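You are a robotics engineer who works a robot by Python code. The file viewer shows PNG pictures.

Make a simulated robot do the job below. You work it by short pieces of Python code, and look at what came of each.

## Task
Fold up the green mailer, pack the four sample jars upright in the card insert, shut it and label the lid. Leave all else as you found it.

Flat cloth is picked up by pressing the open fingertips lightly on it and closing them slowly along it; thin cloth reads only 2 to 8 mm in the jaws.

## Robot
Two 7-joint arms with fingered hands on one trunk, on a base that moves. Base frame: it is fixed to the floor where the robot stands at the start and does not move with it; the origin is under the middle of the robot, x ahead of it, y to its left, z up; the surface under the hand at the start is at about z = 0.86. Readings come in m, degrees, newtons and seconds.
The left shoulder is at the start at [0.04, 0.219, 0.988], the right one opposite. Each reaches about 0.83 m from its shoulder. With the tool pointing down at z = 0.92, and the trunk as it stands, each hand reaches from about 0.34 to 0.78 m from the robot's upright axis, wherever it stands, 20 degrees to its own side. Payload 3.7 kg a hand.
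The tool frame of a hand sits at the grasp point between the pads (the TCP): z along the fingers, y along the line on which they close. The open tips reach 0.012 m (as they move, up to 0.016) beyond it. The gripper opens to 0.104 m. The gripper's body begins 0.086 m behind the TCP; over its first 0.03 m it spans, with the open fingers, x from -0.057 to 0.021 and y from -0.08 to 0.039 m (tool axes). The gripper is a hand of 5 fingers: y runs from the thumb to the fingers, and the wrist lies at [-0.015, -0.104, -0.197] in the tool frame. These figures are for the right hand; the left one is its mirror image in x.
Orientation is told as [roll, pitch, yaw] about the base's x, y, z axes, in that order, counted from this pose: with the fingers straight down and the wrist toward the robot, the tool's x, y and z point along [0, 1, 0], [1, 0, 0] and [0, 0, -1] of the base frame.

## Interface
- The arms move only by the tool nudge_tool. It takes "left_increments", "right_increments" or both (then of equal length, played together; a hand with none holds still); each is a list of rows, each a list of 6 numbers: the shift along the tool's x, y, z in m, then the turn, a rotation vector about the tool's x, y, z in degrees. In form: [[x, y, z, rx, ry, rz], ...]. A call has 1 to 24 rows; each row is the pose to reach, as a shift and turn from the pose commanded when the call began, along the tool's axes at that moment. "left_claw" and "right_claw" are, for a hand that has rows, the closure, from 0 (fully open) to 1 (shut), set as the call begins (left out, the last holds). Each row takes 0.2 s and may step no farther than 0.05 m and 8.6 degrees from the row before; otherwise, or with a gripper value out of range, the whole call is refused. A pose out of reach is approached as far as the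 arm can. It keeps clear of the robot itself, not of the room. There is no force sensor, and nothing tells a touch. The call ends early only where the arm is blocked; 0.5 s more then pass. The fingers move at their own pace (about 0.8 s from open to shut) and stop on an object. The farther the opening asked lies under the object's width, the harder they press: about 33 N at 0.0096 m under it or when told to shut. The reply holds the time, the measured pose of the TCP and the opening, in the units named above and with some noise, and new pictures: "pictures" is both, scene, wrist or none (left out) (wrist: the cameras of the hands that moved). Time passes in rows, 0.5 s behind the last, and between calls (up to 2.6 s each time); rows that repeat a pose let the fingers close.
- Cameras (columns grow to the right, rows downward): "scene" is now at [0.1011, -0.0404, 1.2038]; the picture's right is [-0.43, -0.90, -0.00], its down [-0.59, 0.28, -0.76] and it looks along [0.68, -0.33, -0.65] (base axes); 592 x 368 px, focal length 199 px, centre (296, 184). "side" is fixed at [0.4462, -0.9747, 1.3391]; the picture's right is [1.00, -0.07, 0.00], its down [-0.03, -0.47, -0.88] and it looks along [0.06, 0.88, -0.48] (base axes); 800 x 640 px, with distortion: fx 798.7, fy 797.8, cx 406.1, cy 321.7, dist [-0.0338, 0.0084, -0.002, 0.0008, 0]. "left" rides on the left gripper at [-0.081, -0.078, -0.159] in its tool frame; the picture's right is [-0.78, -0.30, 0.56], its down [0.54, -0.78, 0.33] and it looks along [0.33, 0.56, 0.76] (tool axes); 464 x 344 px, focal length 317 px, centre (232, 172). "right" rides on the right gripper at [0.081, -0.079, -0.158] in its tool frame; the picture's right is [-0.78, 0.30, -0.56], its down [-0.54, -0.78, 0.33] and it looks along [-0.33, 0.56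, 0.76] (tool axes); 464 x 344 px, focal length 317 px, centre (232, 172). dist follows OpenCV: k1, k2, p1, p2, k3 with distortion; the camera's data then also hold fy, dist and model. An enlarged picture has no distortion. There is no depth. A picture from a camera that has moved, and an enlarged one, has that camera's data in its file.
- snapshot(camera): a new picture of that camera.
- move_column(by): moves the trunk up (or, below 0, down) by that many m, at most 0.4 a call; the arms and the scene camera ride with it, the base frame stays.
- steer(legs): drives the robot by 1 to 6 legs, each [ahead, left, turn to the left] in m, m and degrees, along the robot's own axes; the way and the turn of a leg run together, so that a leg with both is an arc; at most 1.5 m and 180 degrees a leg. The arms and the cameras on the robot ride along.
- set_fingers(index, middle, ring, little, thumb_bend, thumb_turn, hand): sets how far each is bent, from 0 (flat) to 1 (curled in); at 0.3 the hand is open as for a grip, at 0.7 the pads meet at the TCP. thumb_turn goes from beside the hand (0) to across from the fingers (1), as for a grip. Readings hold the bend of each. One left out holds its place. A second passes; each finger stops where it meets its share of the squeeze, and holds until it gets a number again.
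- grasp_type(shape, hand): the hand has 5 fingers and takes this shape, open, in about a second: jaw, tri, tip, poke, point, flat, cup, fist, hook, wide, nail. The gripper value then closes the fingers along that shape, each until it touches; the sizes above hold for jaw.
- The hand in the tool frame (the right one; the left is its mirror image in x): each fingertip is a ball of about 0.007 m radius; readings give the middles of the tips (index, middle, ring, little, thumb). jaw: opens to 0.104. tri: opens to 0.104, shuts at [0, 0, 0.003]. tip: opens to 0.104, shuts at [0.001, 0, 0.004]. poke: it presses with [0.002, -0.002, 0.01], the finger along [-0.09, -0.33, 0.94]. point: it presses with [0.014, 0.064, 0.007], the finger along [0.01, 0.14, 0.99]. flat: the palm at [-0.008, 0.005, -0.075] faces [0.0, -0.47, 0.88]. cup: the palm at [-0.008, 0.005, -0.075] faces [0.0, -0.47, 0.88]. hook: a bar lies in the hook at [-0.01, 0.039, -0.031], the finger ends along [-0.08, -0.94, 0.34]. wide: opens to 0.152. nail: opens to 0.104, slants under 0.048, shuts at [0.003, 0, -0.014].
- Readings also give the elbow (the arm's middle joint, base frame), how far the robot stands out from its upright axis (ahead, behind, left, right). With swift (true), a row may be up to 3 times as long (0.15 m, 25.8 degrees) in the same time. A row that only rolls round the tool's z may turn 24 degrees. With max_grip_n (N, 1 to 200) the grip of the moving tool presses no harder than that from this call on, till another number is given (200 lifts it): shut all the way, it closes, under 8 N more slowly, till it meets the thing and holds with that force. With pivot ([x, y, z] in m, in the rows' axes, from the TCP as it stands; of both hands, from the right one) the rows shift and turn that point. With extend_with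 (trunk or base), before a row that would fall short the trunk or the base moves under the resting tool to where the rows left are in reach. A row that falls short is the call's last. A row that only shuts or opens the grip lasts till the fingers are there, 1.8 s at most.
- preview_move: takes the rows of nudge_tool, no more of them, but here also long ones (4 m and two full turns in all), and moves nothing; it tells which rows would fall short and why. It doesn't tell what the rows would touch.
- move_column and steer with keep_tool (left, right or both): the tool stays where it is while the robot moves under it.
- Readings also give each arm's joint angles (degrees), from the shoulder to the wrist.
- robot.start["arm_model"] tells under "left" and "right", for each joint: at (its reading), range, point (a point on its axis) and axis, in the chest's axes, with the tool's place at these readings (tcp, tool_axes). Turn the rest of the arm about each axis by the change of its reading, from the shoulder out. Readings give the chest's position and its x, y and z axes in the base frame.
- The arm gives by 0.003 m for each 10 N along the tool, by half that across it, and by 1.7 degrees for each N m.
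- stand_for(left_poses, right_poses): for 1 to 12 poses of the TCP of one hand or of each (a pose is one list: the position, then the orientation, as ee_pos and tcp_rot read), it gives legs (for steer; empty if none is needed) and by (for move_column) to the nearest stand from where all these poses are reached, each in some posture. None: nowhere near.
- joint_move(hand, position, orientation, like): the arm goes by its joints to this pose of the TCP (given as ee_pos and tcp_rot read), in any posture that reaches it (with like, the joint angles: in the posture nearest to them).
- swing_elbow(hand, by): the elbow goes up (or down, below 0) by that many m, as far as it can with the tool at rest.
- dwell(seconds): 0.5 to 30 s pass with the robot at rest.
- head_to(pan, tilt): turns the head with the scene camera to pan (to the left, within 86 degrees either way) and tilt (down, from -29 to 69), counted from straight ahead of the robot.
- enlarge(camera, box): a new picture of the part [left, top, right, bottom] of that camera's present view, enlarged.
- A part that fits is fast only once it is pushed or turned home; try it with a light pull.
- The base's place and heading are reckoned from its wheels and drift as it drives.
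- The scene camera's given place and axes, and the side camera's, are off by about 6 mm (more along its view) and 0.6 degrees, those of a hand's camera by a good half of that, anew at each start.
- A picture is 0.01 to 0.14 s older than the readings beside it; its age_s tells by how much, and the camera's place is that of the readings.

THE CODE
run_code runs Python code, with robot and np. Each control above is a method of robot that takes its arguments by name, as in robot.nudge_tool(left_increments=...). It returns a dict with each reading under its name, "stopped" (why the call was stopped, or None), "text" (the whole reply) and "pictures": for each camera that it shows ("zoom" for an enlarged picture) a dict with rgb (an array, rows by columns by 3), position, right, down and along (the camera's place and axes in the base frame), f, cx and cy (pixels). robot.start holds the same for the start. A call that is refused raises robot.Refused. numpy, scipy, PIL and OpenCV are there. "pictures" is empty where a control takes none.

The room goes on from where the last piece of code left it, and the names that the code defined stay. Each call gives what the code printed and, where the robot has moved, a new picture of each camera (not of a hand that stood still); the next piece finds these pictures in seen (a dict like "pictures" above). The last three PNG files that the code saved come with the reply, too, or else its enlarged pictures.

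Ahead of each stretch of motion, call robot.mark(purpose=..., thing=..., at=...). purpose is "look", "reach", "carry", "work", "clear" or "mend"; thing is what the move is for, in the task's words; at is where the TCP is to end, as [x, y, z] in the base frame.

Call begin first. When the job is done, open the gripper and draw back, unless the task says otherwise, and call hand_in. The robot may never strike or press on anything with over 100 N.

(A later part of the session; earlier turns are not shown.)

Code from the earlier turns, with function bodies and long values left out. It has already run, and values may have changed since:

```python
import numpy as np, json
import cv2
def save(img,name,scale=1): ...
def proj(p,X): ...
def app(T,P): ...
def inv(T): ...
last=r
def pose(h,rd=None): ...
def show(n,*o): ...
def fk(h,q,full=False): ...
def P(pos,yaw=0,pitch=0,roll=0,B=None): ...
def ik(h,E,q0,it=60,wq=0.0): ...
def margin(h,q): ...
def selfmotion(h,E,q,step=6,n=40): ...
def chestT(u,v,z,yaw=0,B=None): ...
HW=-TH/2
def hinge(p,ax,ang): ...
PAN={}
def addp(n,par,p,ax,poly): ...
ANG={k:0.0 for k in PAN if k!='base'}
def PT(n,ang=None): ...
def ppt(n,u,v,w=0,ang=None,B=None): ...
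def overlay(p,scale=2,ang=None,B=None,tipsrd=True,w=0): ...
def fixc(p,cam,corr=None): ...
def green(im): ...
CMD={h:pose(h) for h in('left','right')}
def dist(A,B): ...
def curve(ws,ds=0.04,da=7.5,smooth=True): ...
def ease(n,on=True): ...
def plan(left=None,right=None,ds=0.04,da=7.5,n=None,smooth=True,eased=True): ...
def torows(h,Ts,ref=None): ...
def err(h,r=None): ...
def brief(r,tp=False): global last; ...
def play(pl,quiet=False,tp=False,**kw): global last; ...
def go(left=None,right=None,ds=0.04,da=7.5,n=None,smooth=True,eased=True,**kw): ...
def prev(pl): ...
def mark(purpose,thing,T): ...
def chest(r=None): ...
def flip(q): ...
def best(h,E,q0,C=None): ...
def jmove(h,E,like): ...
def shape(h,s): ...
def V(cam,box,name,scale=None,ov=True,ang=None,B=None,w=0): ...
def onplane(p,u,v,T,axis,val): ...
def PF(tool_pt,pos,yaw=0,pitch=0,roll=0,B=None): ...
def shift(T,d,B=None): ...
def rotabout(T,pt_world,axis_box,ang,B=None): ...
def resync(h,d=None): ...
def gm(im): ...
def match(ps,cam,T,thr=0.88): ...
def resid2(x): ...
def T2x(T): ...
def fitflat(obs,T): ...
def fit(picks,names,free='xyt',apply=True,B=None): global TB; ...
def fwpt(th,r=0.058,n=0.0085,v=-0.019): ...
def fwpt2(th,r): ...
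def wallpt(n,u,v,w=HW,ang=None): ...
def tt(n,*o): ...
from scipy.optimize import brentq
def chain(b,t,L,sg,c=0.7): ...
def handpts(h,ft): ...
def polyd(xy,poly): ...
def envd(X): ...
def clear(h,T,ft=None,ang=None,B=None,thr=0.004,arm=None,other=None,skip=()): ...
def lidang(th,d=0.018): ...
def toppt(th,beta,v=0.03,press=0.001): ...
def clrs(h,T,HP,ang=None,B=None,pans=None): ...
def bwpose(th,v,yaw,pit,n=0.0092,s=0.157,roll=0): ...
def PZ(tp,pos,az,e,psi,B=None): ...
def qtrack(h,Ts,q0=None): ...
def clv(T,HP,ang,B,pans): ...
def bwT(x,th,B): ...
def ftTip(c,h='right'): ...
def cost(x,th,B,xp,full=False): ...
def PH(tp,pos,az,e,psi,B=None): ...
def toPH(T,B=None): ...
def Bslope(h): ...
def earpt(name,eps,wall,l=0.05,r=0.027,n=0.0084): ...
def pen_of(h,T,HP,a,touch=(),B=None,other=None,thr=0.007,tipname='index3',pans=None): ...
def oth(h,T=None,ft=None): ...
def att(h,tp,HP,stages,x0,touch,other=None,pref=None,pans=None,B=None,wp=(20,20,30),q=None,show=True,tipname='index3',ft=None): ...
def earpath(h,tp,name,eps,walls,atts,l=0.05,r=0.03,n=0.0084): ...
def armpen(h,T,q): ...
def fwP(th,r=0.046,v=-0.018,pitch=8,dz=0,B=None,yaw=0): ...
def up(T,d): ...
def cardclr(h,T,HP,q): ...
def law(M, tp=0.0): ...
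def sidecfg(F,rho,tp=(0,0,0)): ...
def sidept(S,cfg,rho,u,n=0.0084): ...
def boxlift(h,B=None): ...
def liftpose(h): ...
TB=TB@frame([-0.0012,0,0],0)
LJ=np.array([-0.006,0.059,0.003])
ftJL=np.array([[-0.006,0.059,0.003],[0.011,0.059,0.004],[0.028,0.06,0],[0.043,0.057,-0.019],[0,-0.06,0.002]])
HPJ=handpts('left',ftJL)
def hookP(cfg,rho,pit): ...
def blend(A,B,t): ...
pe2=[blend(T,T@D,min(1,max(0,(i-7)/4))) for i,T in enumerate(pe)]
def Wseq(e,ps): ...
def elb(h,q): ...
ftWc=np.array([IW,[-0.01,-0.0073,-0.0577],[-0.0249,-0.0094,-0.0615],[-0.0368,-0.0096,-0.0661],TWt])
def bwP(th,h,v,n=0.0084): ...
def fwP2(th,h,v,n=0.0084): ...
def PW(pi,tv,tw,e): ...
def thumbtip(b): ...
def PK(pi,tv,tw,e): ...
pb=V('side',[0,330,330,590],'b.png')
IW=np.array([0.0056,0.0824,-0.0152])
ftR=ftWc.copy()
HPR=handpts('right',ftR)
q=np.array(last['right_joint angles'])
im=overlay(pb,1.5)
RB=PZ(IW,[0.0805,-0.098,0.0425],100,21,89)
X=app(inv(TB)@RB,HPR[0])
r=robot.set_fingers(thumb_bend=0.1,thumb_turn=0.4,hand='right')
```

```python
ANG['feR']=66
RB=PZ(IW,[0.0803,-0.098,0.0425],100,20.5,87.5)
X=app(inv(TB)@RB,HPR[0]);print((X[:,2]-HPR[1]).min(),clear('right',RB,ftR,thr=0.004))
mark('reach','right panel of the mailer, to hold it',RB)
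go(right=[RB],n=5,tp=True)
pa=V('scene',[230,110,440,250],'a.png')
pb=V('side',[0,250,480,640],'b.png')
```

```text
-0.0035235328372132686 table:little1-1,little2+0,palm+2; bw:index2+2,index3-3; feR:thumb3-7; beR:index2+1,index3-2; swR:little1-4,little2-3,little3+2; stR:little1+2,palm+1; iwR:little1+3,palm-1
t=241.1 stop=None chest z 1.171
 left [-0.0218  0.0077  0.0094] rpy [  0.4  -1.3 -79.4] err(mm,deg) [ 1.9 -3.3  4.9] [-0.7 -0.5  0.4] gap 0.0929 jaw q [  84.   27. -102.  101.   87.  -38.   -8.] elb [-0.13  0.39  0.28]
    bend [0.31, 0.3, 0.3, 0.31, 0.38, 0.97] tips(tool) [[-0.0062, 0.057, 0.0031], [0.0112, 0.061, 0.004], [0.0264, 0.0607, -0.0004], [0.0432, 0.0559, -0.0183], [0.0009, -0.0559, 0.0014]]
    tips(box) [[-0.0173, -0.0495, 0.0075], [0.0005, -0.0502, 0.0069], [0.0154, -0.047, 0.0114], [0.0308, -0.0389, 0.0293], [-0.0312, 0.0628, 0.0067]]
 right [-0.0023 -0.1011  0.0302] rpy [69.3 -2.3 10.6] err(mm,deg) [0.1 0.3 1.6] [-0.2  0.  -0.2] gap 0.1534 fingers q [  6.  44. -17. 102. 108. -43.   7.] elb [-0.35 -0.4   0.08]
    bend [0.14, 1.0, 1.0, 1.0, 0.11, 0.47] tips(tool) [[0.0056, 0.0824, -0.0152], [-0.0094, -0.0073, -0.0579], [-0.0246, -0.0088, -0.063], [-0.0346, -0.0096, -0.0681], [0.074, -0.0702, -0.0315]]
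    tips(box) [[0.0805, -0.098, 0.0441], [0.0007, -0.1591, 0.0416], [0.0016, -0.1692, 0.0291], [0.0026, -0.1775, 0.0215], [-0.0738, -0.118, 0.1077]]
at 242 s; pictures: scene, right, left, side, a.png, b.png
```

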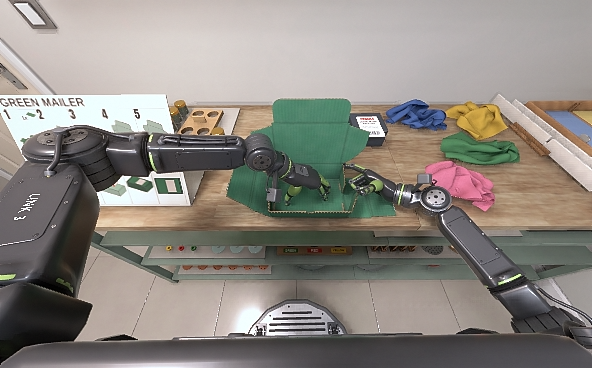

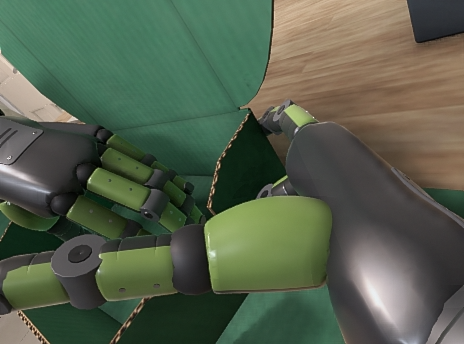

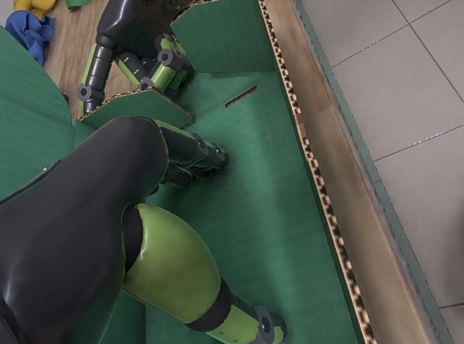

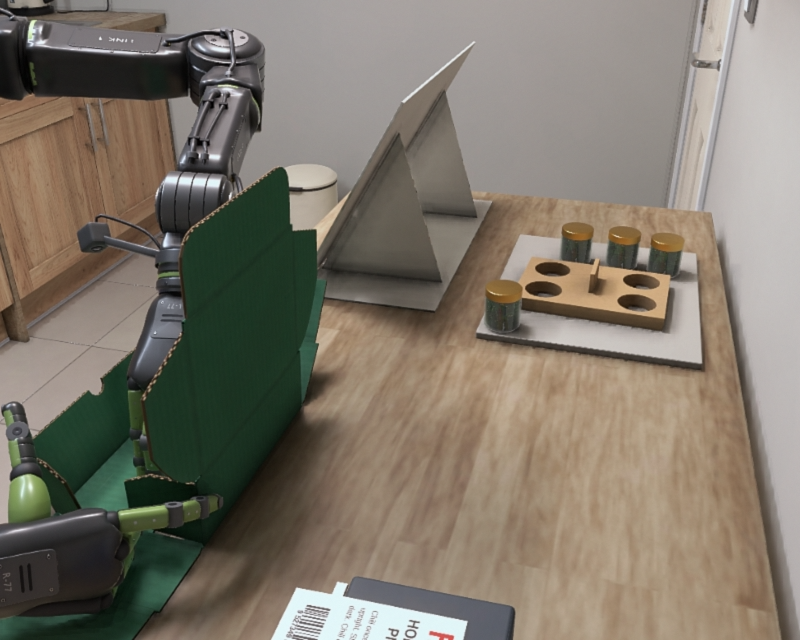

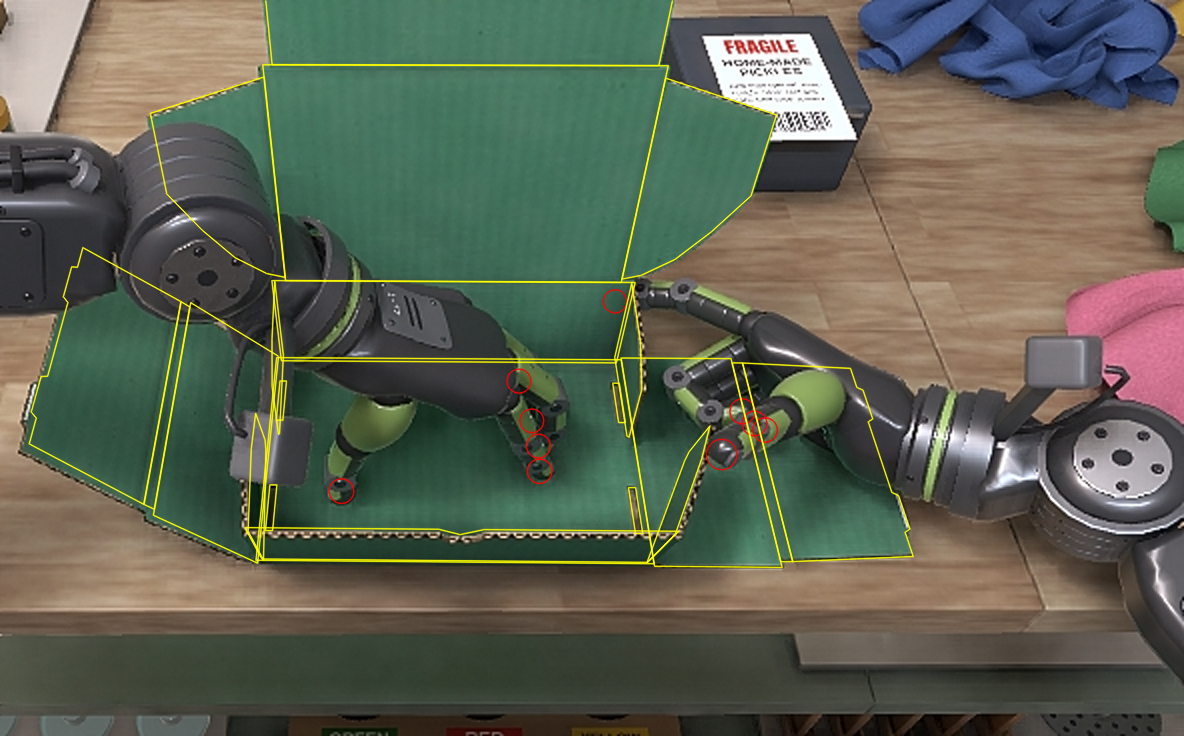

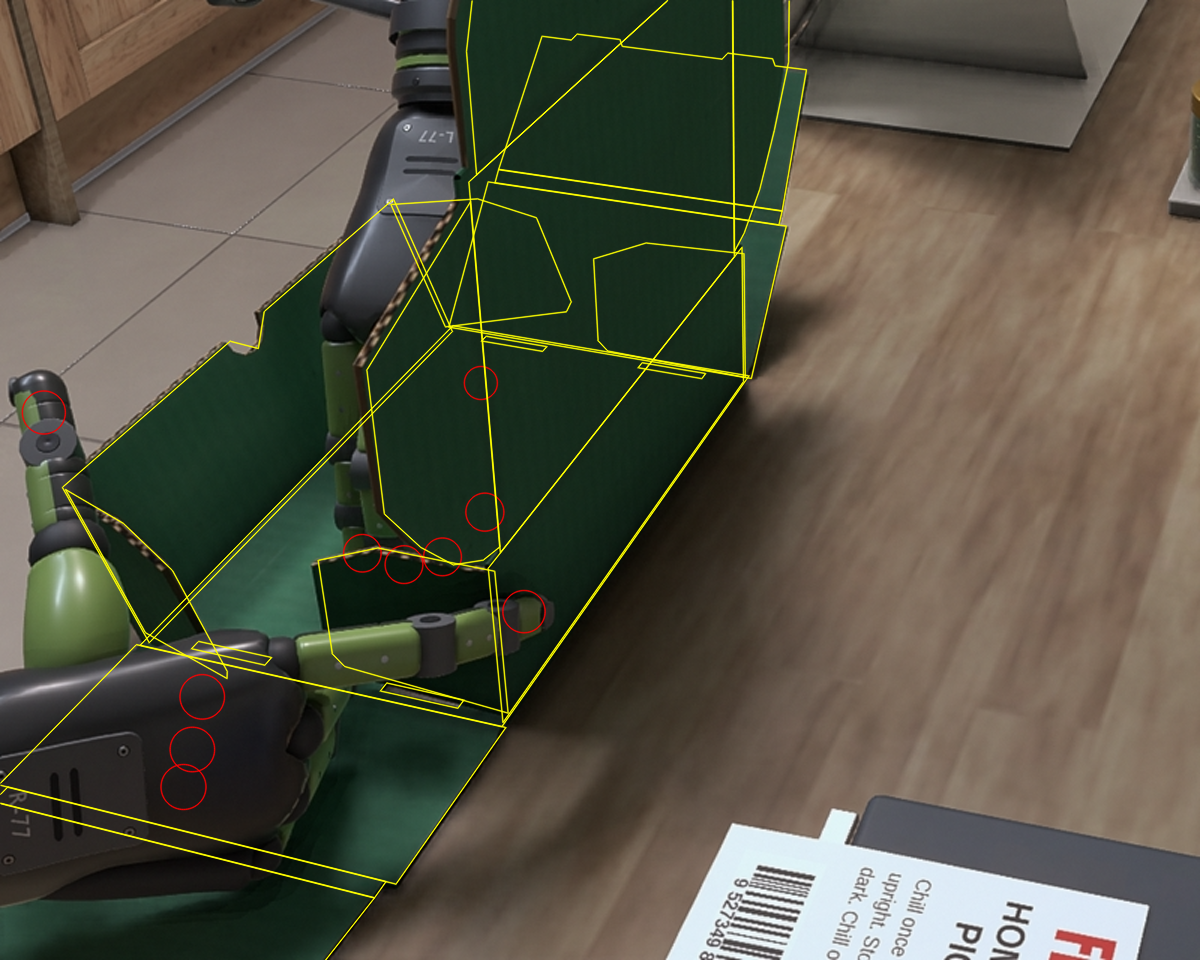

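```python
ANG.update(bw=87.6,fw=73,swL=43.5)
def ftJ(c,h='left'):
    a=np.array([[0.006,0.059,0.003],[-0.011,0.059,0.004],[-0.028,0.06,0],[-0.043,0.057,-0.019],[0,-0.06,0.002]])
    b=np.array([[0.006,0.007,0.004],[-0.011,0.007,0.004],[-0.027,0.008,0],[-0.042,0.01,-0.012],[0,-0.008,0.003]])
    f=a*(1-c)+b*c
    if h=='left': f[:,0]*=-1
    return f
def FT(c,h='left'):
    f=ftJ(c,h);return np.array([0,f[1,1],0.0035])
def pdist(h,T,ft,pan,a,B=None):
    Pp,R_,N_=handpts(h,ft);L=app(inv((TB if B is None else B)@PT(pan,a))@T,Pp);d=np.hypot(polyd(L[:,:2],PAN[pan]['poly']),np.maximum(0,abs(L[:,2]-HW)-0.0014))-R_
    i=d.argmin();return d[i],N_[i],L[i]
q=np.array(last['left_joint angles']);q,_=ik('left',inv(chest())@PF(LJ,[-0.03,0.239,0.088],-72,32),[62,83,-86,107,161,-42,-99])
for c in (0.0,0.42):
  print('claw',c);qq=q.copy()
  for cfg,u,yaw,pit in [((43.5,0,0),-0.028,-73,34),((60,2,2),-0.024,-75,34),((78,6,6),-0.018,-79,32),((90,12,12),-0.012,-83,30),((90,28,28),-0.009,-87,28),((90,45,45),-0.008,-90,24)]:
    p,a=sidept('L',cfg,0.046,u);T=PF(FT(c),p,yaw,pit);d,n,L=pdist('left',T,ftJ(c),'iwL',a)
    qq,e=ik('left',inv(chest())@T,qq)
    print(cfg,np.round(p,3),n,round(d*1000,1),'rho %.3f u %.3f'%(L[1]-0.1833,L[0]),'thumb',np.round(app(inv(TB)@T,ftJ(c)[4]),3),'card',cardclr('left',T,handpts('left',ftJ(c)),qq),np.round(qq),round(e,3),clear('left',T,ftJ(c),a,thr=0.008,skip=('iwL',)))
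```

```text
claw 0.0
(43.5, 0, 0) [-0.028  0.202  0.076] middle2 -3.4 rho 0.065 u -0.020 thumb [-0.057  0.297  0.011] card 35 [  61.   76.  -86.  104.  162.  -42. -101.] 0.0 table:thumb3+6
(60, 2, 2) [-0.024  0.173  0.102] index3 -1.3 rho 0.046 u -0.030 thumb [-0.05   0.269  0.036] card 52 [ 66.  73. -86. 106. 158. -40. -93.] 0.0 
(78, 6, 6) [-0.018  0.131  0.118] index3 -0.9 rho 0.046 u -0.024 thumb [-0.037  0.231  0.057] card 56 [ 72.  67. -88. 107. 150. -39. -83.] 0.0 
(90, 12, 12) [-0.012  0.096  0.119] index3 -0.3 rho 0.047 u -0.018 thumb [-0.025  0.199  0.061] card 42 [ 76.  60. -90. 104. 146. -40. -78.] 0.0 
(90, 28, 28) [-0.009  0.072  0.106] middle3 -0.2 rho 0.045 u 0.002 thumb [-0.015  0.177  0.051] card 30 [ 77.  54. -91. 100. 144. -42. -77.] 0.0 
(90, 45, 45) [-0.008  0.057  0.08 ] middle3 -0.5 rho 0.046 u 0.003 thumb [-0.008  0.167  0.033] card 30 [ 78.  50. -94.  97. 141. -43. -76.] 0.0 
claw 0.42
(43.5, 0, 0) [-0.028  0.202  0.076] middle2 -7.7 rho 0.061 u -0.018 thumb [-0.046  0.262  0.035] card 44 [ 63.  74. -86. 106. 160. -39. -97.] 0.0 
(60, 2, 2) [-0.024  0.173  0.102] index2 -6.7 rho 0.063 u -0.031 thumb [-0.04   0.234  0.06 ] card 60 [ 68.  72. -86. 108. 155. -38. -89.] 0.0 
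(78, 6, 6) [-0.018  0.131  0.118] index3 -1.1 rho 0.046 u -0.024 thumb [-0.03   0.195  0.079] card 59 [ 75.  65. -89. 108. 148. -37. -79.] 0.0 
(90, 12, 12) [-0.012  0.096  0.119] index3 -0.6 rho 0.046 u -0.018 thumb [-0.02   0.161  0.082] card 49 [ 78.  58. -91. 105. 144. -38. -74.] 0.0 
(90, 28, 28) [-0.009  0.072  0.106] middle3 -0.2 rho 0.045 u 0.002 thumb [-0.013  0.138  0.071] card 44 [ 79.  52. -92. 101. 143. -40. -74.] 0.0 
(90, 45, 45) [-0.008  0.057  0.08 ] middle3 -0.5 rho 0.046 u 0.003 thumb [-0.008  0.127  0.051] card 47 [ 80.  47. -95.  98. 140. -41. -73.] 0.0
at 242 s; pictures: none, as the robot has not moved
```

```python
LO=PF(LJ,[-0.030,0.238,0.088],-72,32)
back=pe2[::-1][1:]+[LO]
back=back[:-3]+[blend(back[-3],back[-2],0.3),blend(back[-2],back[-1],0.15),blend(back[-1],back[-2],0.25),LO]
RB2=shift(RB,[0,0,-0.002])
pl={'left':back,'right':[RB2]*len(back)}
print([ (round(dist(a,b)[0],3),round(dist(a,b)[1],1)) for a,b in zip([CMD['left']]+back[:-1],back)])
for T,(q,e) in zip(back,qtrack('left',back)):
    print(np.round(app(inv(TB)@T,LJ),3),np.round(q),round(e,3),clear('left',T,ftJL,thr=0.008,arm=q,other=('right',pose('right'),None)),cardclr('left',T,HPJ,q))
prev(pl);
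```

```text
[(np.float64(0.013), np.float64(0.0)), (np.float64(0.027), np.float64(0.6)), (np.float64(0.041), np.float64(0.8)), (np.float64(0.026), np.float64(1.2)), (np.float64(0.032), np.float64(1.8)), (np.float64(0.042), np.float64(1.4)), (np.float64(0.042), np.float64(1.4)), (np.float64(0.039), np.float64(3.2)), (np.float64(0.043), np.float64(4.1)), (np.float64(0.034), np.float64(4.1)), (np.float64(0.029), np.float64(7.8)), (np.float64(0.026), np.float64(5.3)), (np.float64(0.015), np.float64(2.2)), (np.float64(0.006), np.float64(0.9))]
[-0.019 -0.048  0.015] [  85.   27. -102.  102.   88.  -40.   -8.] 0.0 base:index3+8,middle3+7,thumb3+7 127
[-0.019 -0.048  0.042] [  88.   28. -100.  103.   91.  -42.   -8.] 0.0  135
[-0.02  -0.041  0.083] [ 92.  31. -98. 106.  94. -44.  -8.] 0.0  148
[-0.021 -0.027  0.106] [ 93.  34. -96. 108.  96. -46.  -8.] 0.0  154
[-0.023  0.002  0.119] [ 94.  40. -95. 112.  98. -46. -10.] 0.0  155
[-0.027  0.043  0.129] [ 94.  48. -94. 115. 102. -47. -15.] 0.0  150
[-0.03   0.085  0.134] [ 94.  56. -93. 117. 106. -49. -21.] 0.0  138
[-0.033  0.124  0.137] [ 91.  64. -91. 118. 111. -48. -30.] 0.0  122
[-0.036  0.168  0.138] [ 87.  73. -89. 117. 119. -48. -42.] 0.0  92
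[-0.039  0.203  0.136] [ 84.  79. -88. 115. 128. -47. -54.] 0.0  75
[-0.041  0.225  0.122] [ 76.  83. -88. 112. 143. -44. -74.] 0.0  57
[-0.04   0.234  0.102] [ 70.  83. -89. 107. 155. -43. -91.] 0.0  40
[-0.033  0.237  0.092] [ 68.  80. -89. 103. 160. -45. -97.] 0.0  25
[-0.03   0.238  0.088] [ 67.  79. -89. 101. 161. -46. -99.] 0.0  19
14 rows; every row is in reach
left fingertips at the last pose, as now bent (base frame): [[0.336, -0.111, 0.95], [0.353, -0.114, 0.95], [0.369, -0.113, 0.954], [0.385, -0.101, 0.968], [0.344, -0.015, 0.891]]
right fingertips at the last pose, as now bent (base frame): [[0.326, -0.467, 0.902], [0.23, -0.497, 0.901], [0.227, -0.506, 0.887], [0.226, -0.515, 0.88], [0.175, -0.438, 0.977]]
at 244 s; pictures: scene, side
```

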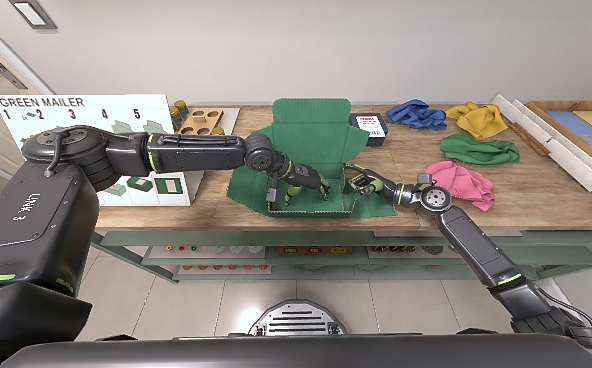

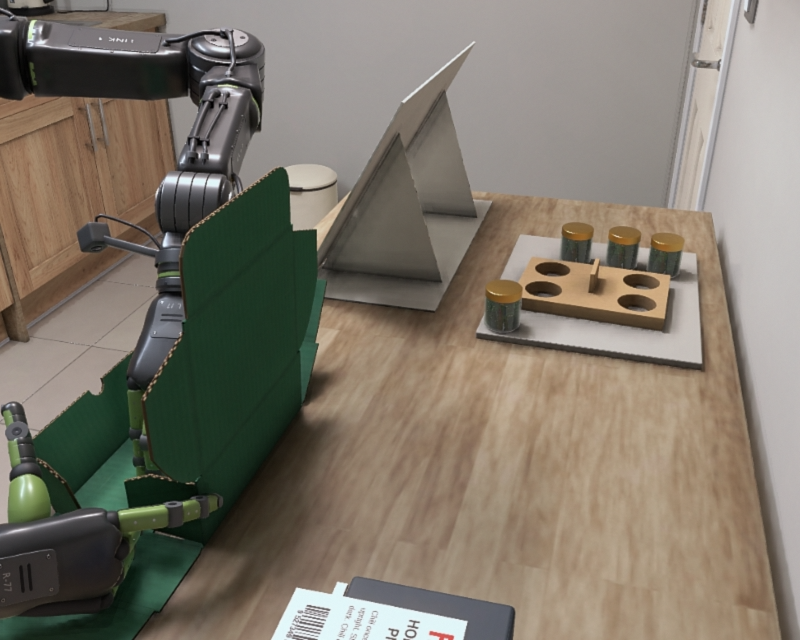

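```python
LO=PF(LJ,[-0.039,0.237,0.090],-71,32)
back=back[:-2]+[LO]
pl={'left':back,'right':[RB2]*len(back)}
q=qtrack('left',back)[-1][0];print(np.round(q),cardclr('left',LO,HPJ,q),clear('left',LO,ftJL,thr=0.012))
mark('reach','left side wall of the mailer',LO)
play(pl,tp=True)
pa=V('scene',[200,110,410,250],'a.png')
pb=V('side',[0,250,480,640],'b.png')
```

```text
[ 67.  81. -90. 104. 162. -45. -99.] 29 
t=247.2 stop=None chest z 1.168
 left [-0.0491  0.288   0.0612] rpy [ -0.3 -32.  -70.7] err(mm,deg) [ 1.1  0.2 -0.1] [-0.1  0.2  0.2] gap 0.1029 jaw q [ 65.  82. -87. 104. 161. -45. -98.] elb [-0.36  0.56  0.28]
    bend [0.31, 0.3, 0.3, 0.31, 0.3, 0.97] tips(tool) [[-0.0062, 0.057, 0.0031], [0.0117, 0.06, 0.0042], [0.0264, 0.0607, -0.0004], [0.0432, 0.0559, -0.0183], [-0.0003, -0.059, 0.002]]
    tips(box) [[-0.0384, 0.2387, 0.0888], [-0.0204, 0.2417, 0.0894], [-0.0071, 0.2483, 0.0936], [0.0043, 0.2666, 0.1061], [-0.0656, 0.3341, 0.0282]]
 right [-0.0003 -0.0997  0.0288] rpy [68.9 -2.9 10.8] err(mm,deg) [2.1 1.7 2.2] [-0.5 -0.7 -0.1] gap 0.1549 fingers q [  7.  44. -17. 102. 108. -43.   7.] elb [-0.35 -0.4   0.08]
    bend [0.14, 1.0, 1.0, 1.0, 0.12, 0.41] tips(tool) [[0.0056, 0.0824, -0.0152], [-0.0094, -0.0073, -0.0579], [-0.0246, -0.009, -0.0635], [-0.0355, -0.009, -0.0667], [0.0819, -0.0674, -0.0397]]
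    tips(box) [[0.0823, -0.0962, 0.0436], [0.0027, -0.1575, 0.0405], [0.0037, -0.1682, 0.0282], [0.0054, -0.1749, 0.0192], [-0.0695, -0.1206, 0.116]]
at 247 s; pictures: scene, left, side, a.png, b.png
```

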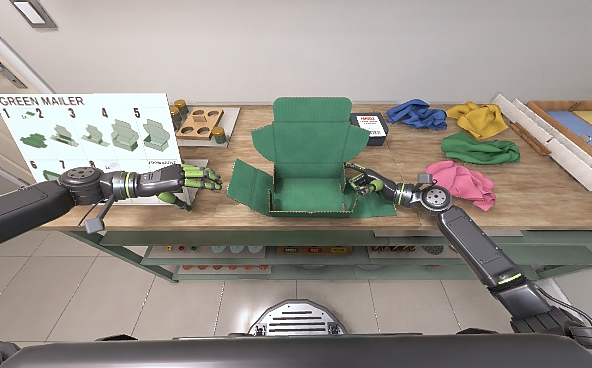

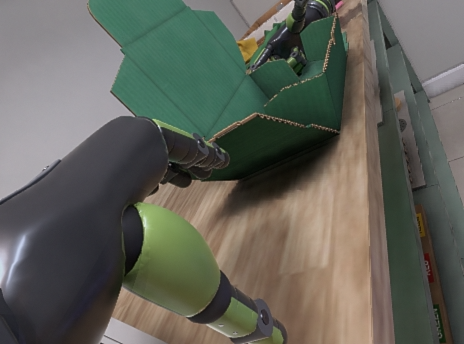

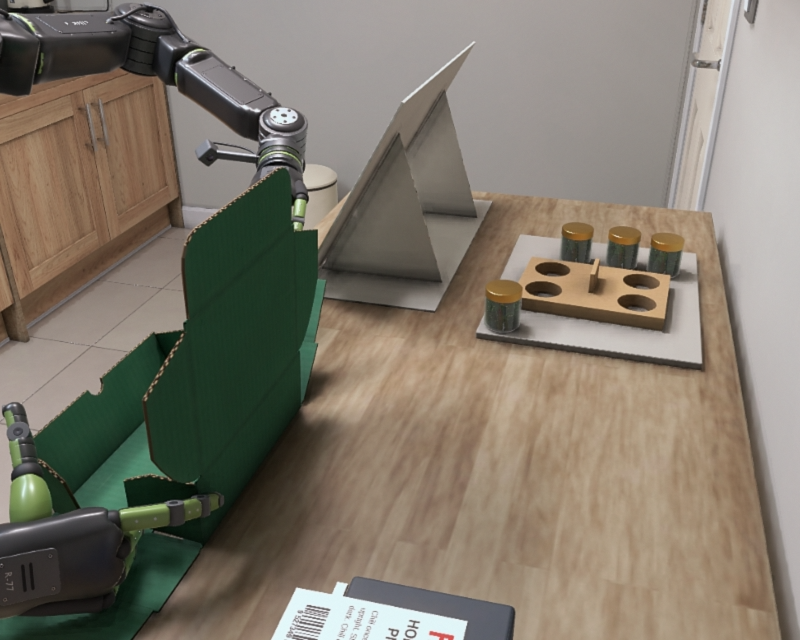

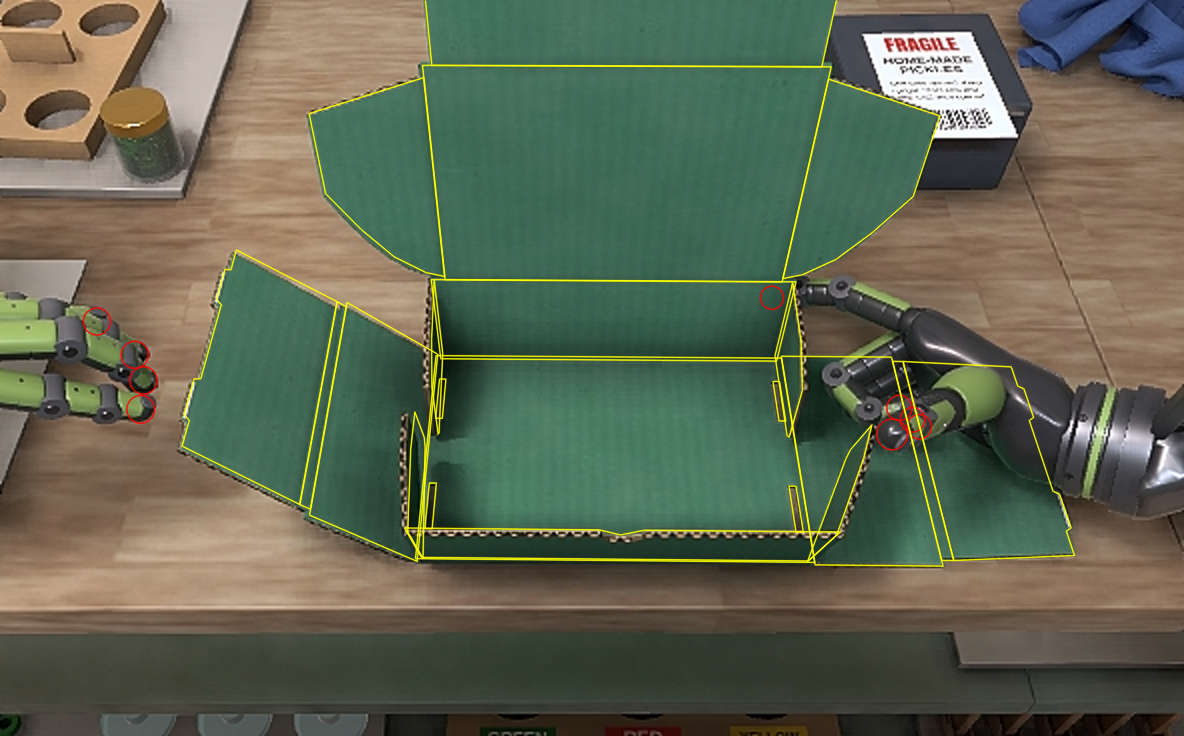

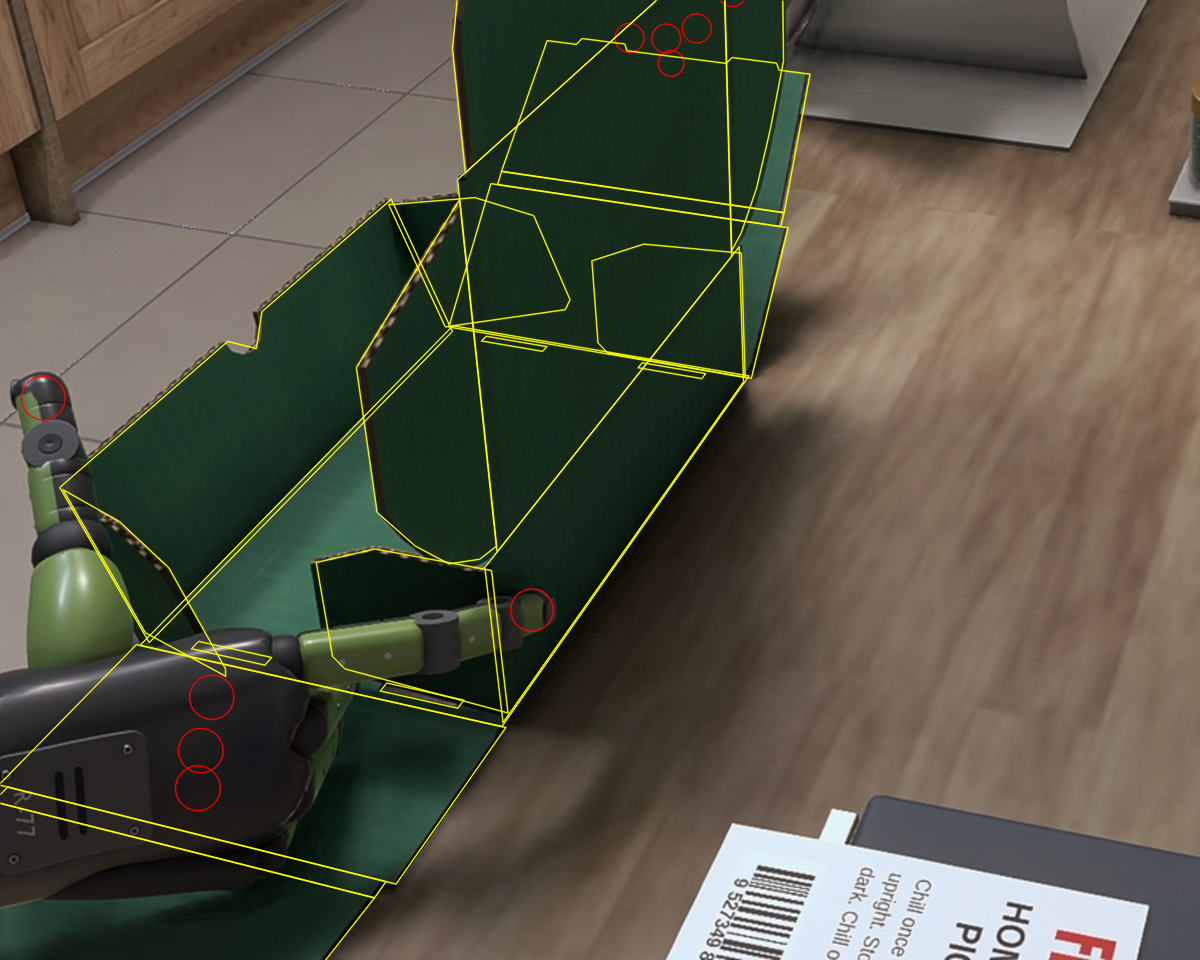

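```python
c=0.48
def SL(cfg,u,yaw,pit,c,rho=0.046,n=0.0084):
    p,a=sidept('L',cfg,rho,u,n);return PF(FT(c),p,yaw,pit),a
st=[SL((44,0,0),-0.033,-73,34,c,n=0.019),SL((60,2,2),-0.027,-75,34,c,n=0.015),SL((77,6,6),-0.019,-79,33,c,n=0.0095),SL((90,12,12),-0.012,-83,31,c),SL((90,26,26),-0.009,-87,29,c),SL((90,38,38),-0.008,-89,27,c)]
pl=plan(left=[s[0] for s in st],ds=0.026)
for T,(q,e) in zip(pl['left'],qtrack('left',pl['left'])):
    print(np.round(app(inv(TB)@T,FT(c)),3),np.round(q),round(e,3),cardclr('left',T,handpts('left',ftJ(c)),q),clear('left',T,ftJ(c),thr=0.01,arm=q,skip=('iwL','swL','stL')))
prev(pl);
```

```text
[-0.039  0.247  0.072] [ 64.  80. -87. 105. 161. -43. -98.] 0.0 34 
[-0.035  0.224  0.069] [ 64.  77. -87. 106. 161. -41. -98.] 0.0 40 
[-0.032  0.204  0.07 ] [ 64.  75. -88. 106. 160. -39. -98.] 0.0 45 
[-0.029  0.188  0.089] [ 68.  73. -88. 108. 157. -38. -92.] 0.0 56 
[-0.025  0.17   0.104] [ 71.  71. -88. 109. 154. -38. -87.] 0.0 62 
[-0.021  0.148  0.115] [ 74.  68. -89. 109. 152. -37. -83.] 0.0 62 
[-0.017  0.125  0.118] [ 76.  64. -90. 108. 149. -37. -79.] 0.0 55 
[-0.013  0.102  0.119] [ 79.  59. -92. 106. 147. -37. -76.] 0.0 48 
[-0.01   0.079  0.112] [ 80.  54. -93. 103. 145. -39. -75.] 0.0 43 
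[-0.008  0.066  0.1  ] [ 80.  50. -94. 100. 144. -40. -75.] 0.0 44 
[-0.008  0.061  0.092] [ 80.  49. -95.  99. 143. -40. -75.] 0.0 45 
11 rows; every row is in reach
left fingertips at the last pose, as now bent (base frame): [[0.283, -0.303, 0.966], [0.299, -0.311, 0.966], [0.314, -0.315, 0.97], [0.333, -0.309, 0.985], [0.323, -0.207, 0.914]]
at 247 s; pictures: scene, side
```

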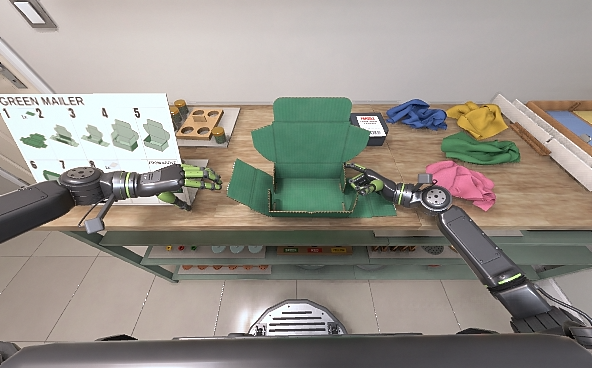

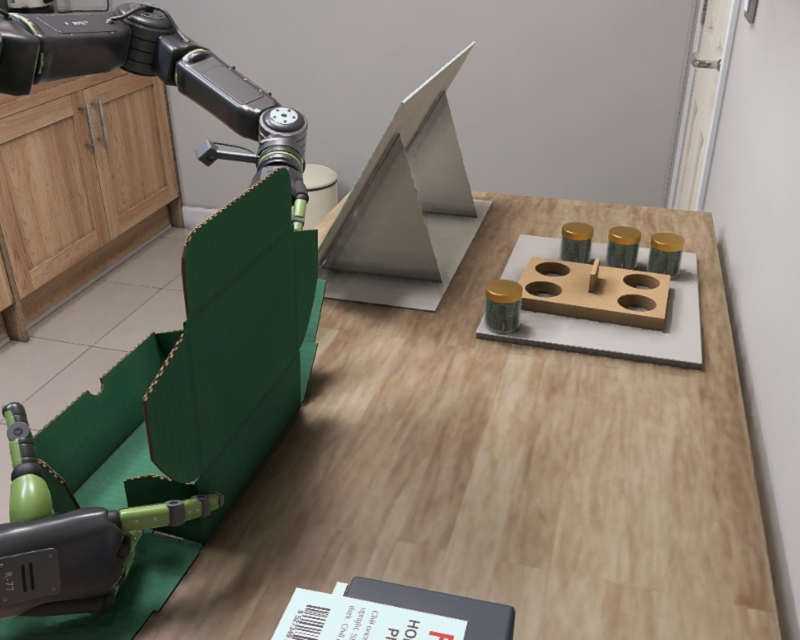

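```python
mark('work','left side wall of the mailer',pl['left'][-1])
play(pl,tp=True,left_claw=c,max_grip_n=20)
ANG.update(swL=90,stL=38,iwL=38,feL=91)
pa=V('scene',[240,150,340,235],'a.png')
pb=V('side',[100,250,340,450],'b.png')
pc=V('left',[100,20,464,344],'c.png')
```

```text
t=250.1 stop=None chest z 1.171
 left [-0.0085  0.0931  0.0797] rpy [ -0.3 -27.2 -88.8] err(mm,deg) [ 0.1 -0.2  0.3] [-0.2  0.3  0.1] gap 0.0545 jaw q [ 73.  49. -86.  99. 136. -43. -70.] elb [-0.2   0.48  0.25]
    bend [0.48, 0.51, 0.49, 0.49, 0.49, 1.0] tips(tool) [[-0.0051, 0.0365, 0.004], [0.0108, 0.0325, 0.0028], [0.0275, 0.0353, 0.0], [0.0423, 0.0364, -0.0125], [0.0, -0.0345, 0.003]]
    tips(box) [[-0.0129, 0.0587, 0.0928], [0.003, 0.0631, 0.092], [0.0197, 0.0623, 0.0957], [0.0345, 0.0673, 0.1073], [-0.0091, 0.1224, 0.0613]]
 right [ 0.0001 -0.0995  0.0288] rpy [68.9 -3.  11. ] err(mm,deg) [2.5 1.9 2.2] [-0.4 -0.8  0.1] gap 0.1549 fingers q [  7.  44. -17. 101. 108. -44.   6.] elb [-0.35 -0.4   0.08]
    bend [0.14, 1.0, 1.0, 1.0, 0.12, 0.41] tips(tool) [[0.0056, 0.0828, -0.014], [-0.0094, -0.0073, -0.0579], [-0.0246, -0.009, -0.0635], [-0.0347, -0.0076, -0.0701], [0.0819, -0.0674, -0.0397]]
    tips(box) [[0.0828, -0.0946, 0.0434], [0.0033, -0.1574, 0.0405], [0.0043, -0.1681, 0.0282], [0.0079, -0.1774, 0.0213], [-0.0692, -0.1207, 0.1158]]
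at 250 s; pictures: scene, left, side, a.png, b.png, c.png
```

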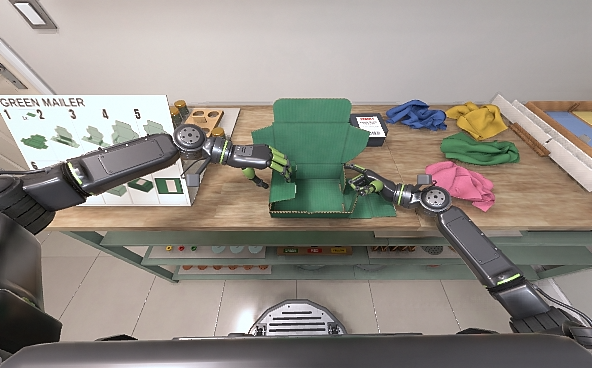

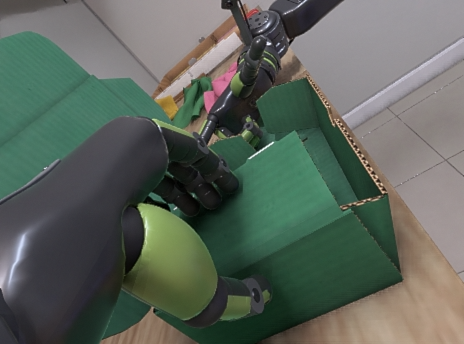

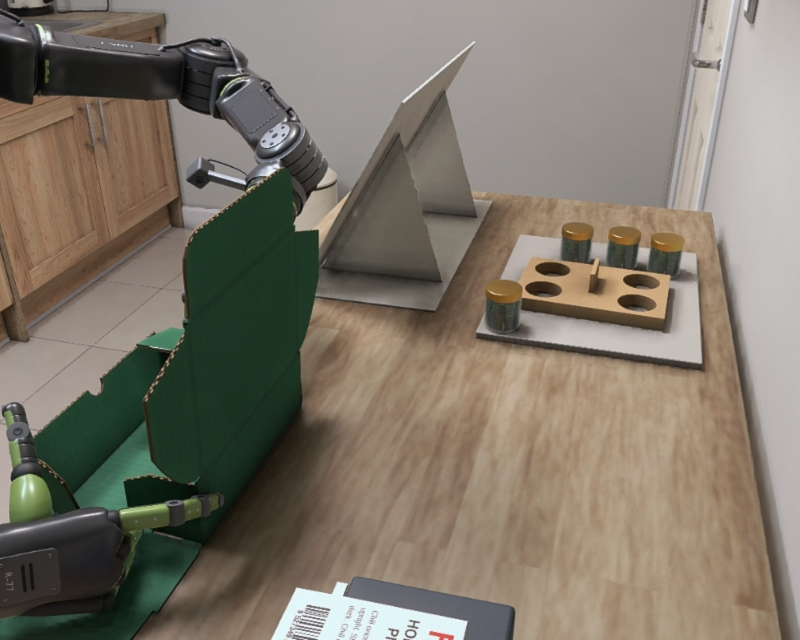

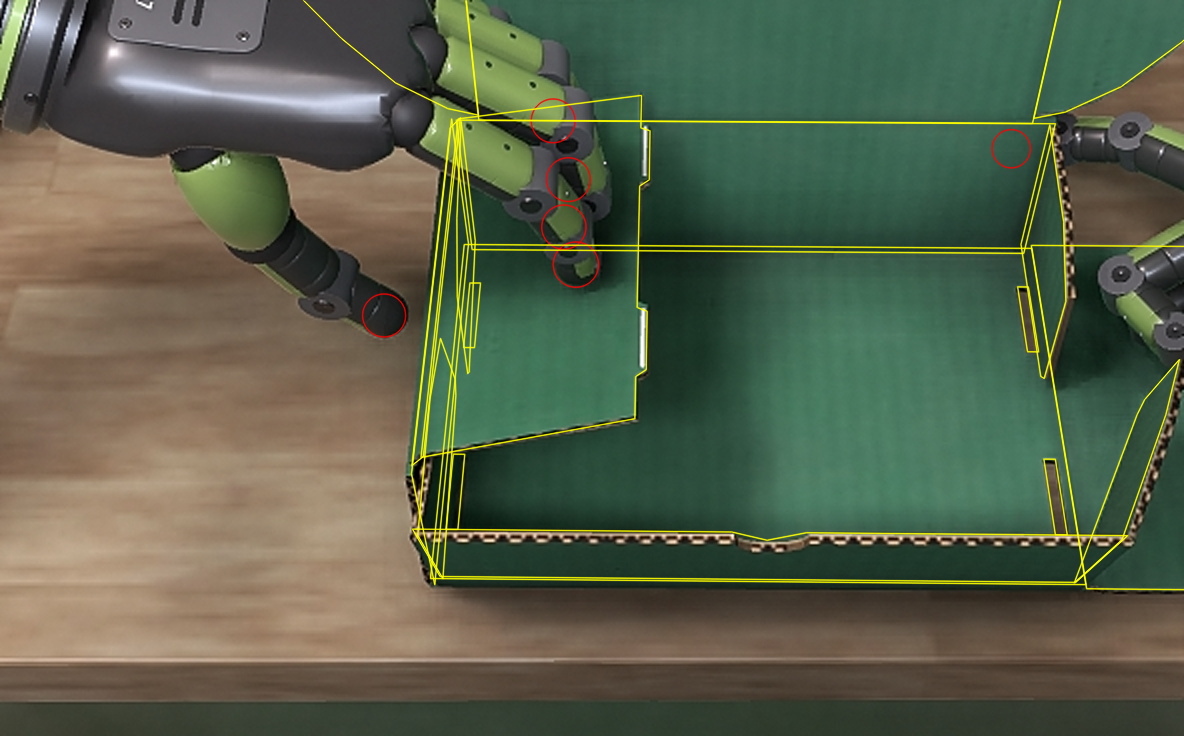

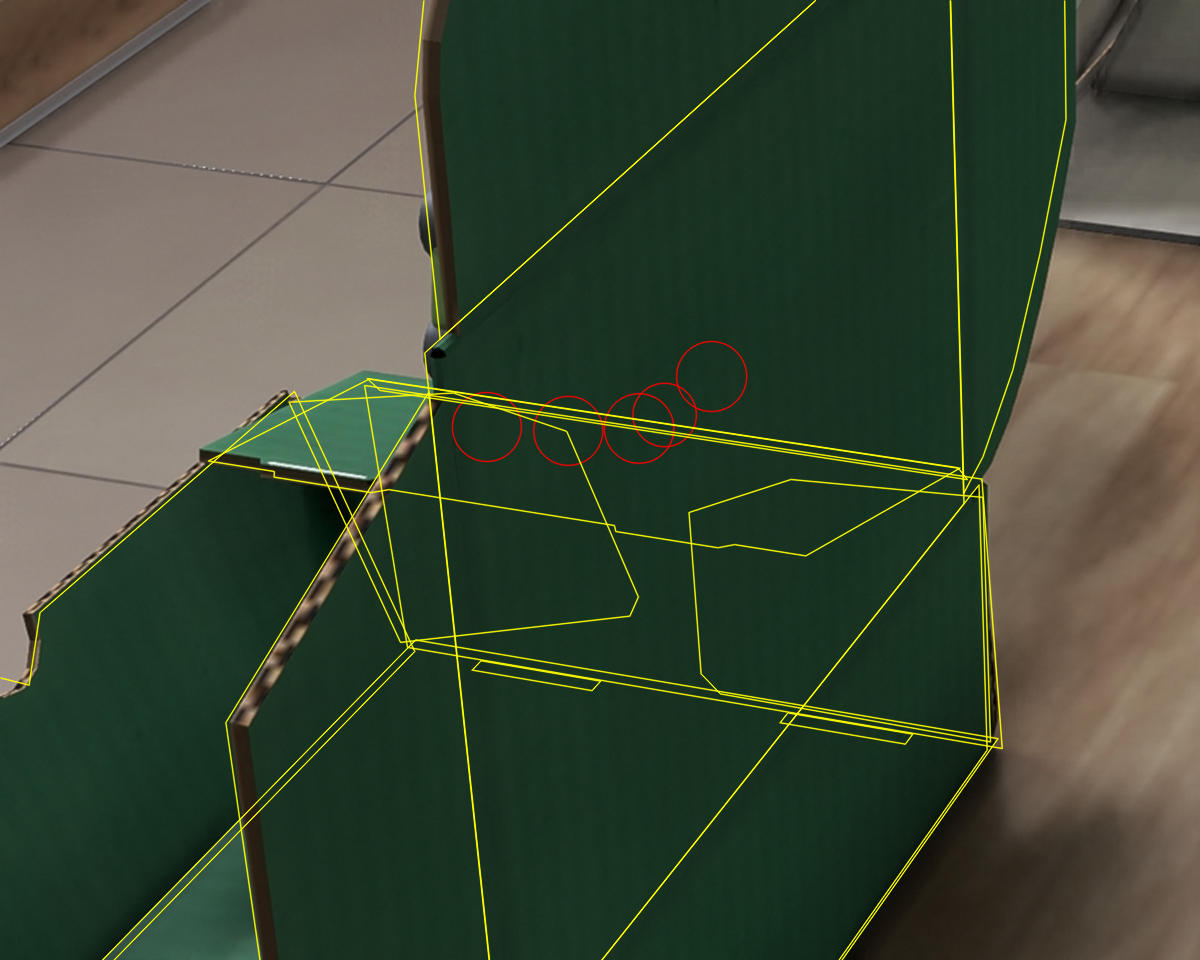

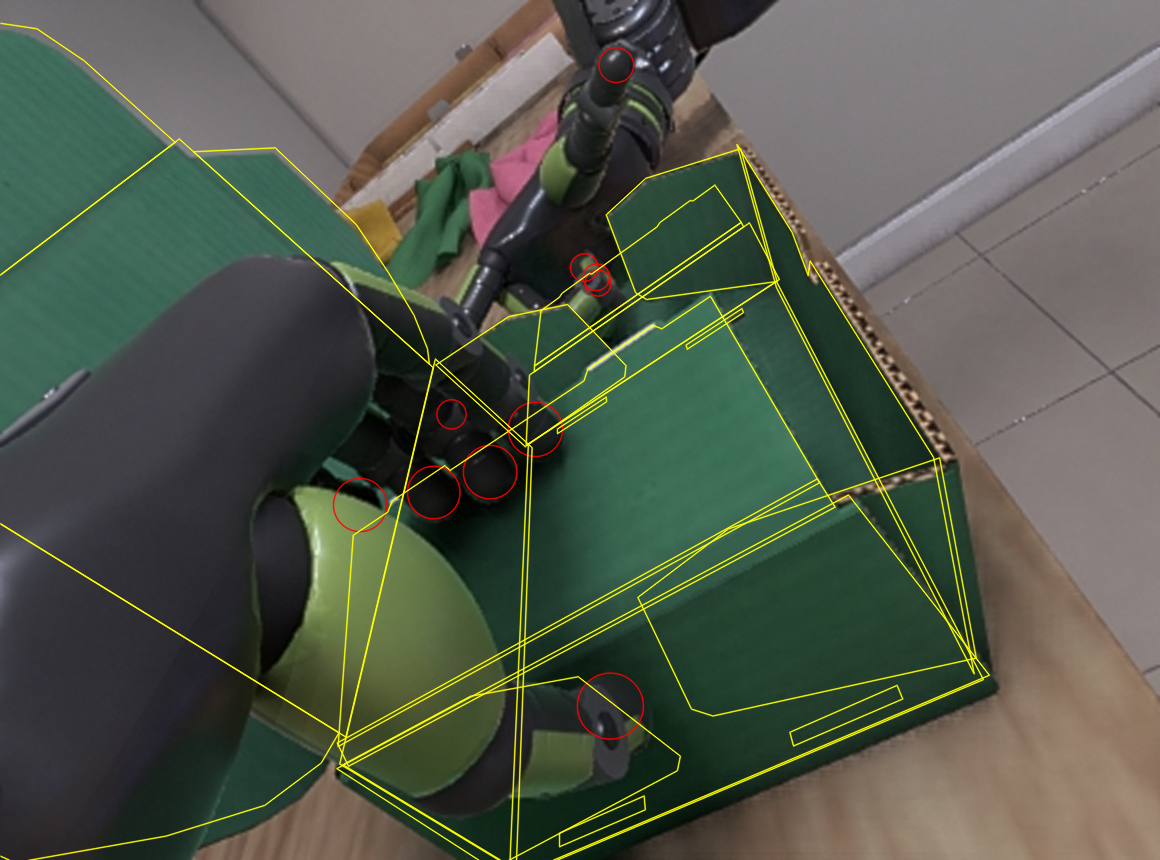

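```python
def rollpose(c,pit,u=-0.008,rho=0.046,tv=0.1172,S='L',yaw=-90):
    D=0.119-0.104*c;pv=tv-D*np.cos(np.radians(pit))
    ph=brentq(lambda f:abs(sidept(S,(90,f/2,f/2),rho,u)[0][1])-pv,108,200)
    p,a=sidept(S,(90,ph/2,ph/2),rho,u);return PF(FT(c),p,yaw,pit),ph,p
RS={}
for c_,pit in((0.58,16),(0.68,9),(0.79,4),(0.91,0)):
    T,ph,p=rollpose(c_,pit);RS[c_]=T;print(c_,round(ph),np.round(p,4),np.round(app(inv(TB)@T,ftJ(c_)[4]),4),clear('left',T,ftJ(c_),{'swL':90,'stL':ph/2,'iwL':ph/2},thr=0.004))
w1=SL((90,46,46),-0.008,-90,25,0.48)[0];w2=SL((90,54,54),-0.008,-90,21,0.48)[0]
pl=plan(left=[w1,w2,RS[0.58]],ds=0.012)
for T in pl['left']: print(np.round(app(inv(TB)@T,[FT(0.48),ftJ(0.48)[4]]),4).tolist())
mark('work','left inner wall of the mailer',RS[0.91])
play(pl,tp=True)
ANG.update(swL=90,stL=60,iwL=60)
pa=V('scene',[240,150,340,235],'a.png')
pc=V('left',[100,20,464,344],'c.png')
```

```text
0.58 128 [-0.008   0.0608  0.0485] [-0.008   0.1175  0.0332] swL:thumb3-0; iwL:index3-0,middle3-0,ring3+3
0.68 147 [-0.008   0.0695  0.0354] [-0.008   0.1173  0.0286] swL:thumb3-0; iwL:index3-0,middle3-0,ring3+2
0.79 163 [-0.008   0.0804  0.0265] [-0.008   0.1172  0.0247] swL:thumb3-0; iwL:index3-0,middle3-0,ring3+2
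0.91 180 [-0.008   0.0928  0.0214] [-0.008   0.1172  0.022 ] feL:index3+3; beL:middle3+1,ring3+3; swL:thumb3-0; iwL:index3-0,middle3-0,ring3+1,little3+3
[[-0.0079, 0.0592, 0.087], [-0.0086, 0.1216, 0.0574]]
[[-0.008, 0.057, 0.0761], [-0.008, 0.1204, 0.0486]]
[[-0.008, 0.0564, 0.0638], [-0.008, 0.1214, 0.0404]]
[[-0.008, 0.056, 0.0543], [-0.008, 0.1222, 0.0345]]
[[-0.008, 0.0558, 0.0499], [-0.008, 0.1225, 0.0318]]
t=251.6 stop=None chest z 1.171
 left [-0.0086  0.0893  0.0628] rpy [  0.9 -18.5 -90. ] err(mm,deg) [-0.6 -0.1 18.9] [-2.5 -0.9  0.3] gap 0.0567 jaw q [ 80.  46. -94.  99. 129. -42. -62.] elb [-0.19  0.47  0.27]
    bend [0.48, 0.47, 0.49, 0.49, 0.49, 1.0] tips(tool) [[-0.0063, 0.0352, 0.0046], [0.0107, 0.0373, 0.003], [0.0275, 0.0353, 0.0], [0.0423, 0.0364, -0.0125], [0.0, -0.0345, 0.003]]
    tips(box) [[-0.0148, 0.0545, 0.0695], [0.0022, 0.0531, 0.0719], [0.0189, 0.056, 0.0744], [0.0335, 0.059, 0.0868], [-0.0086, 0.1211, 0.049]]
 right [-0.0009 -0.0996  0.0291] rpy [68.9 -3.2 11. ] err(mm,deg) [1.6 1.8 2.5] [-0.4 -1.   0.1] gap 0.1556 fingers q [  7.  44. -17. 101. 108. -44.   6.] elb [-0.35 -0.4   0.08]
    bend [0.14, 1.0, 1.0, 1.0, 0.12, 0.41] tips(tool) [[0.0038, 0.0838, -0.0152], [-0.0094, -0.0073, -0.0579], [-0.0243, -0.0091, -0.062], [-0.0353, -0.0078, -0.0682], [0.0819, -0.0674, -0.0397]]
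    tips(box) [[0.0832, -0.0962, 0.0428], [0.0023, -0.1574, 0.0407], [0.003, -0.1666, 0.0282], [0.0066, -0.1759, 0.0203], [-0.0704, -0.1208, 0.1159]]
at 252 s; pictures: scene, left, side, a.png, c.png
```

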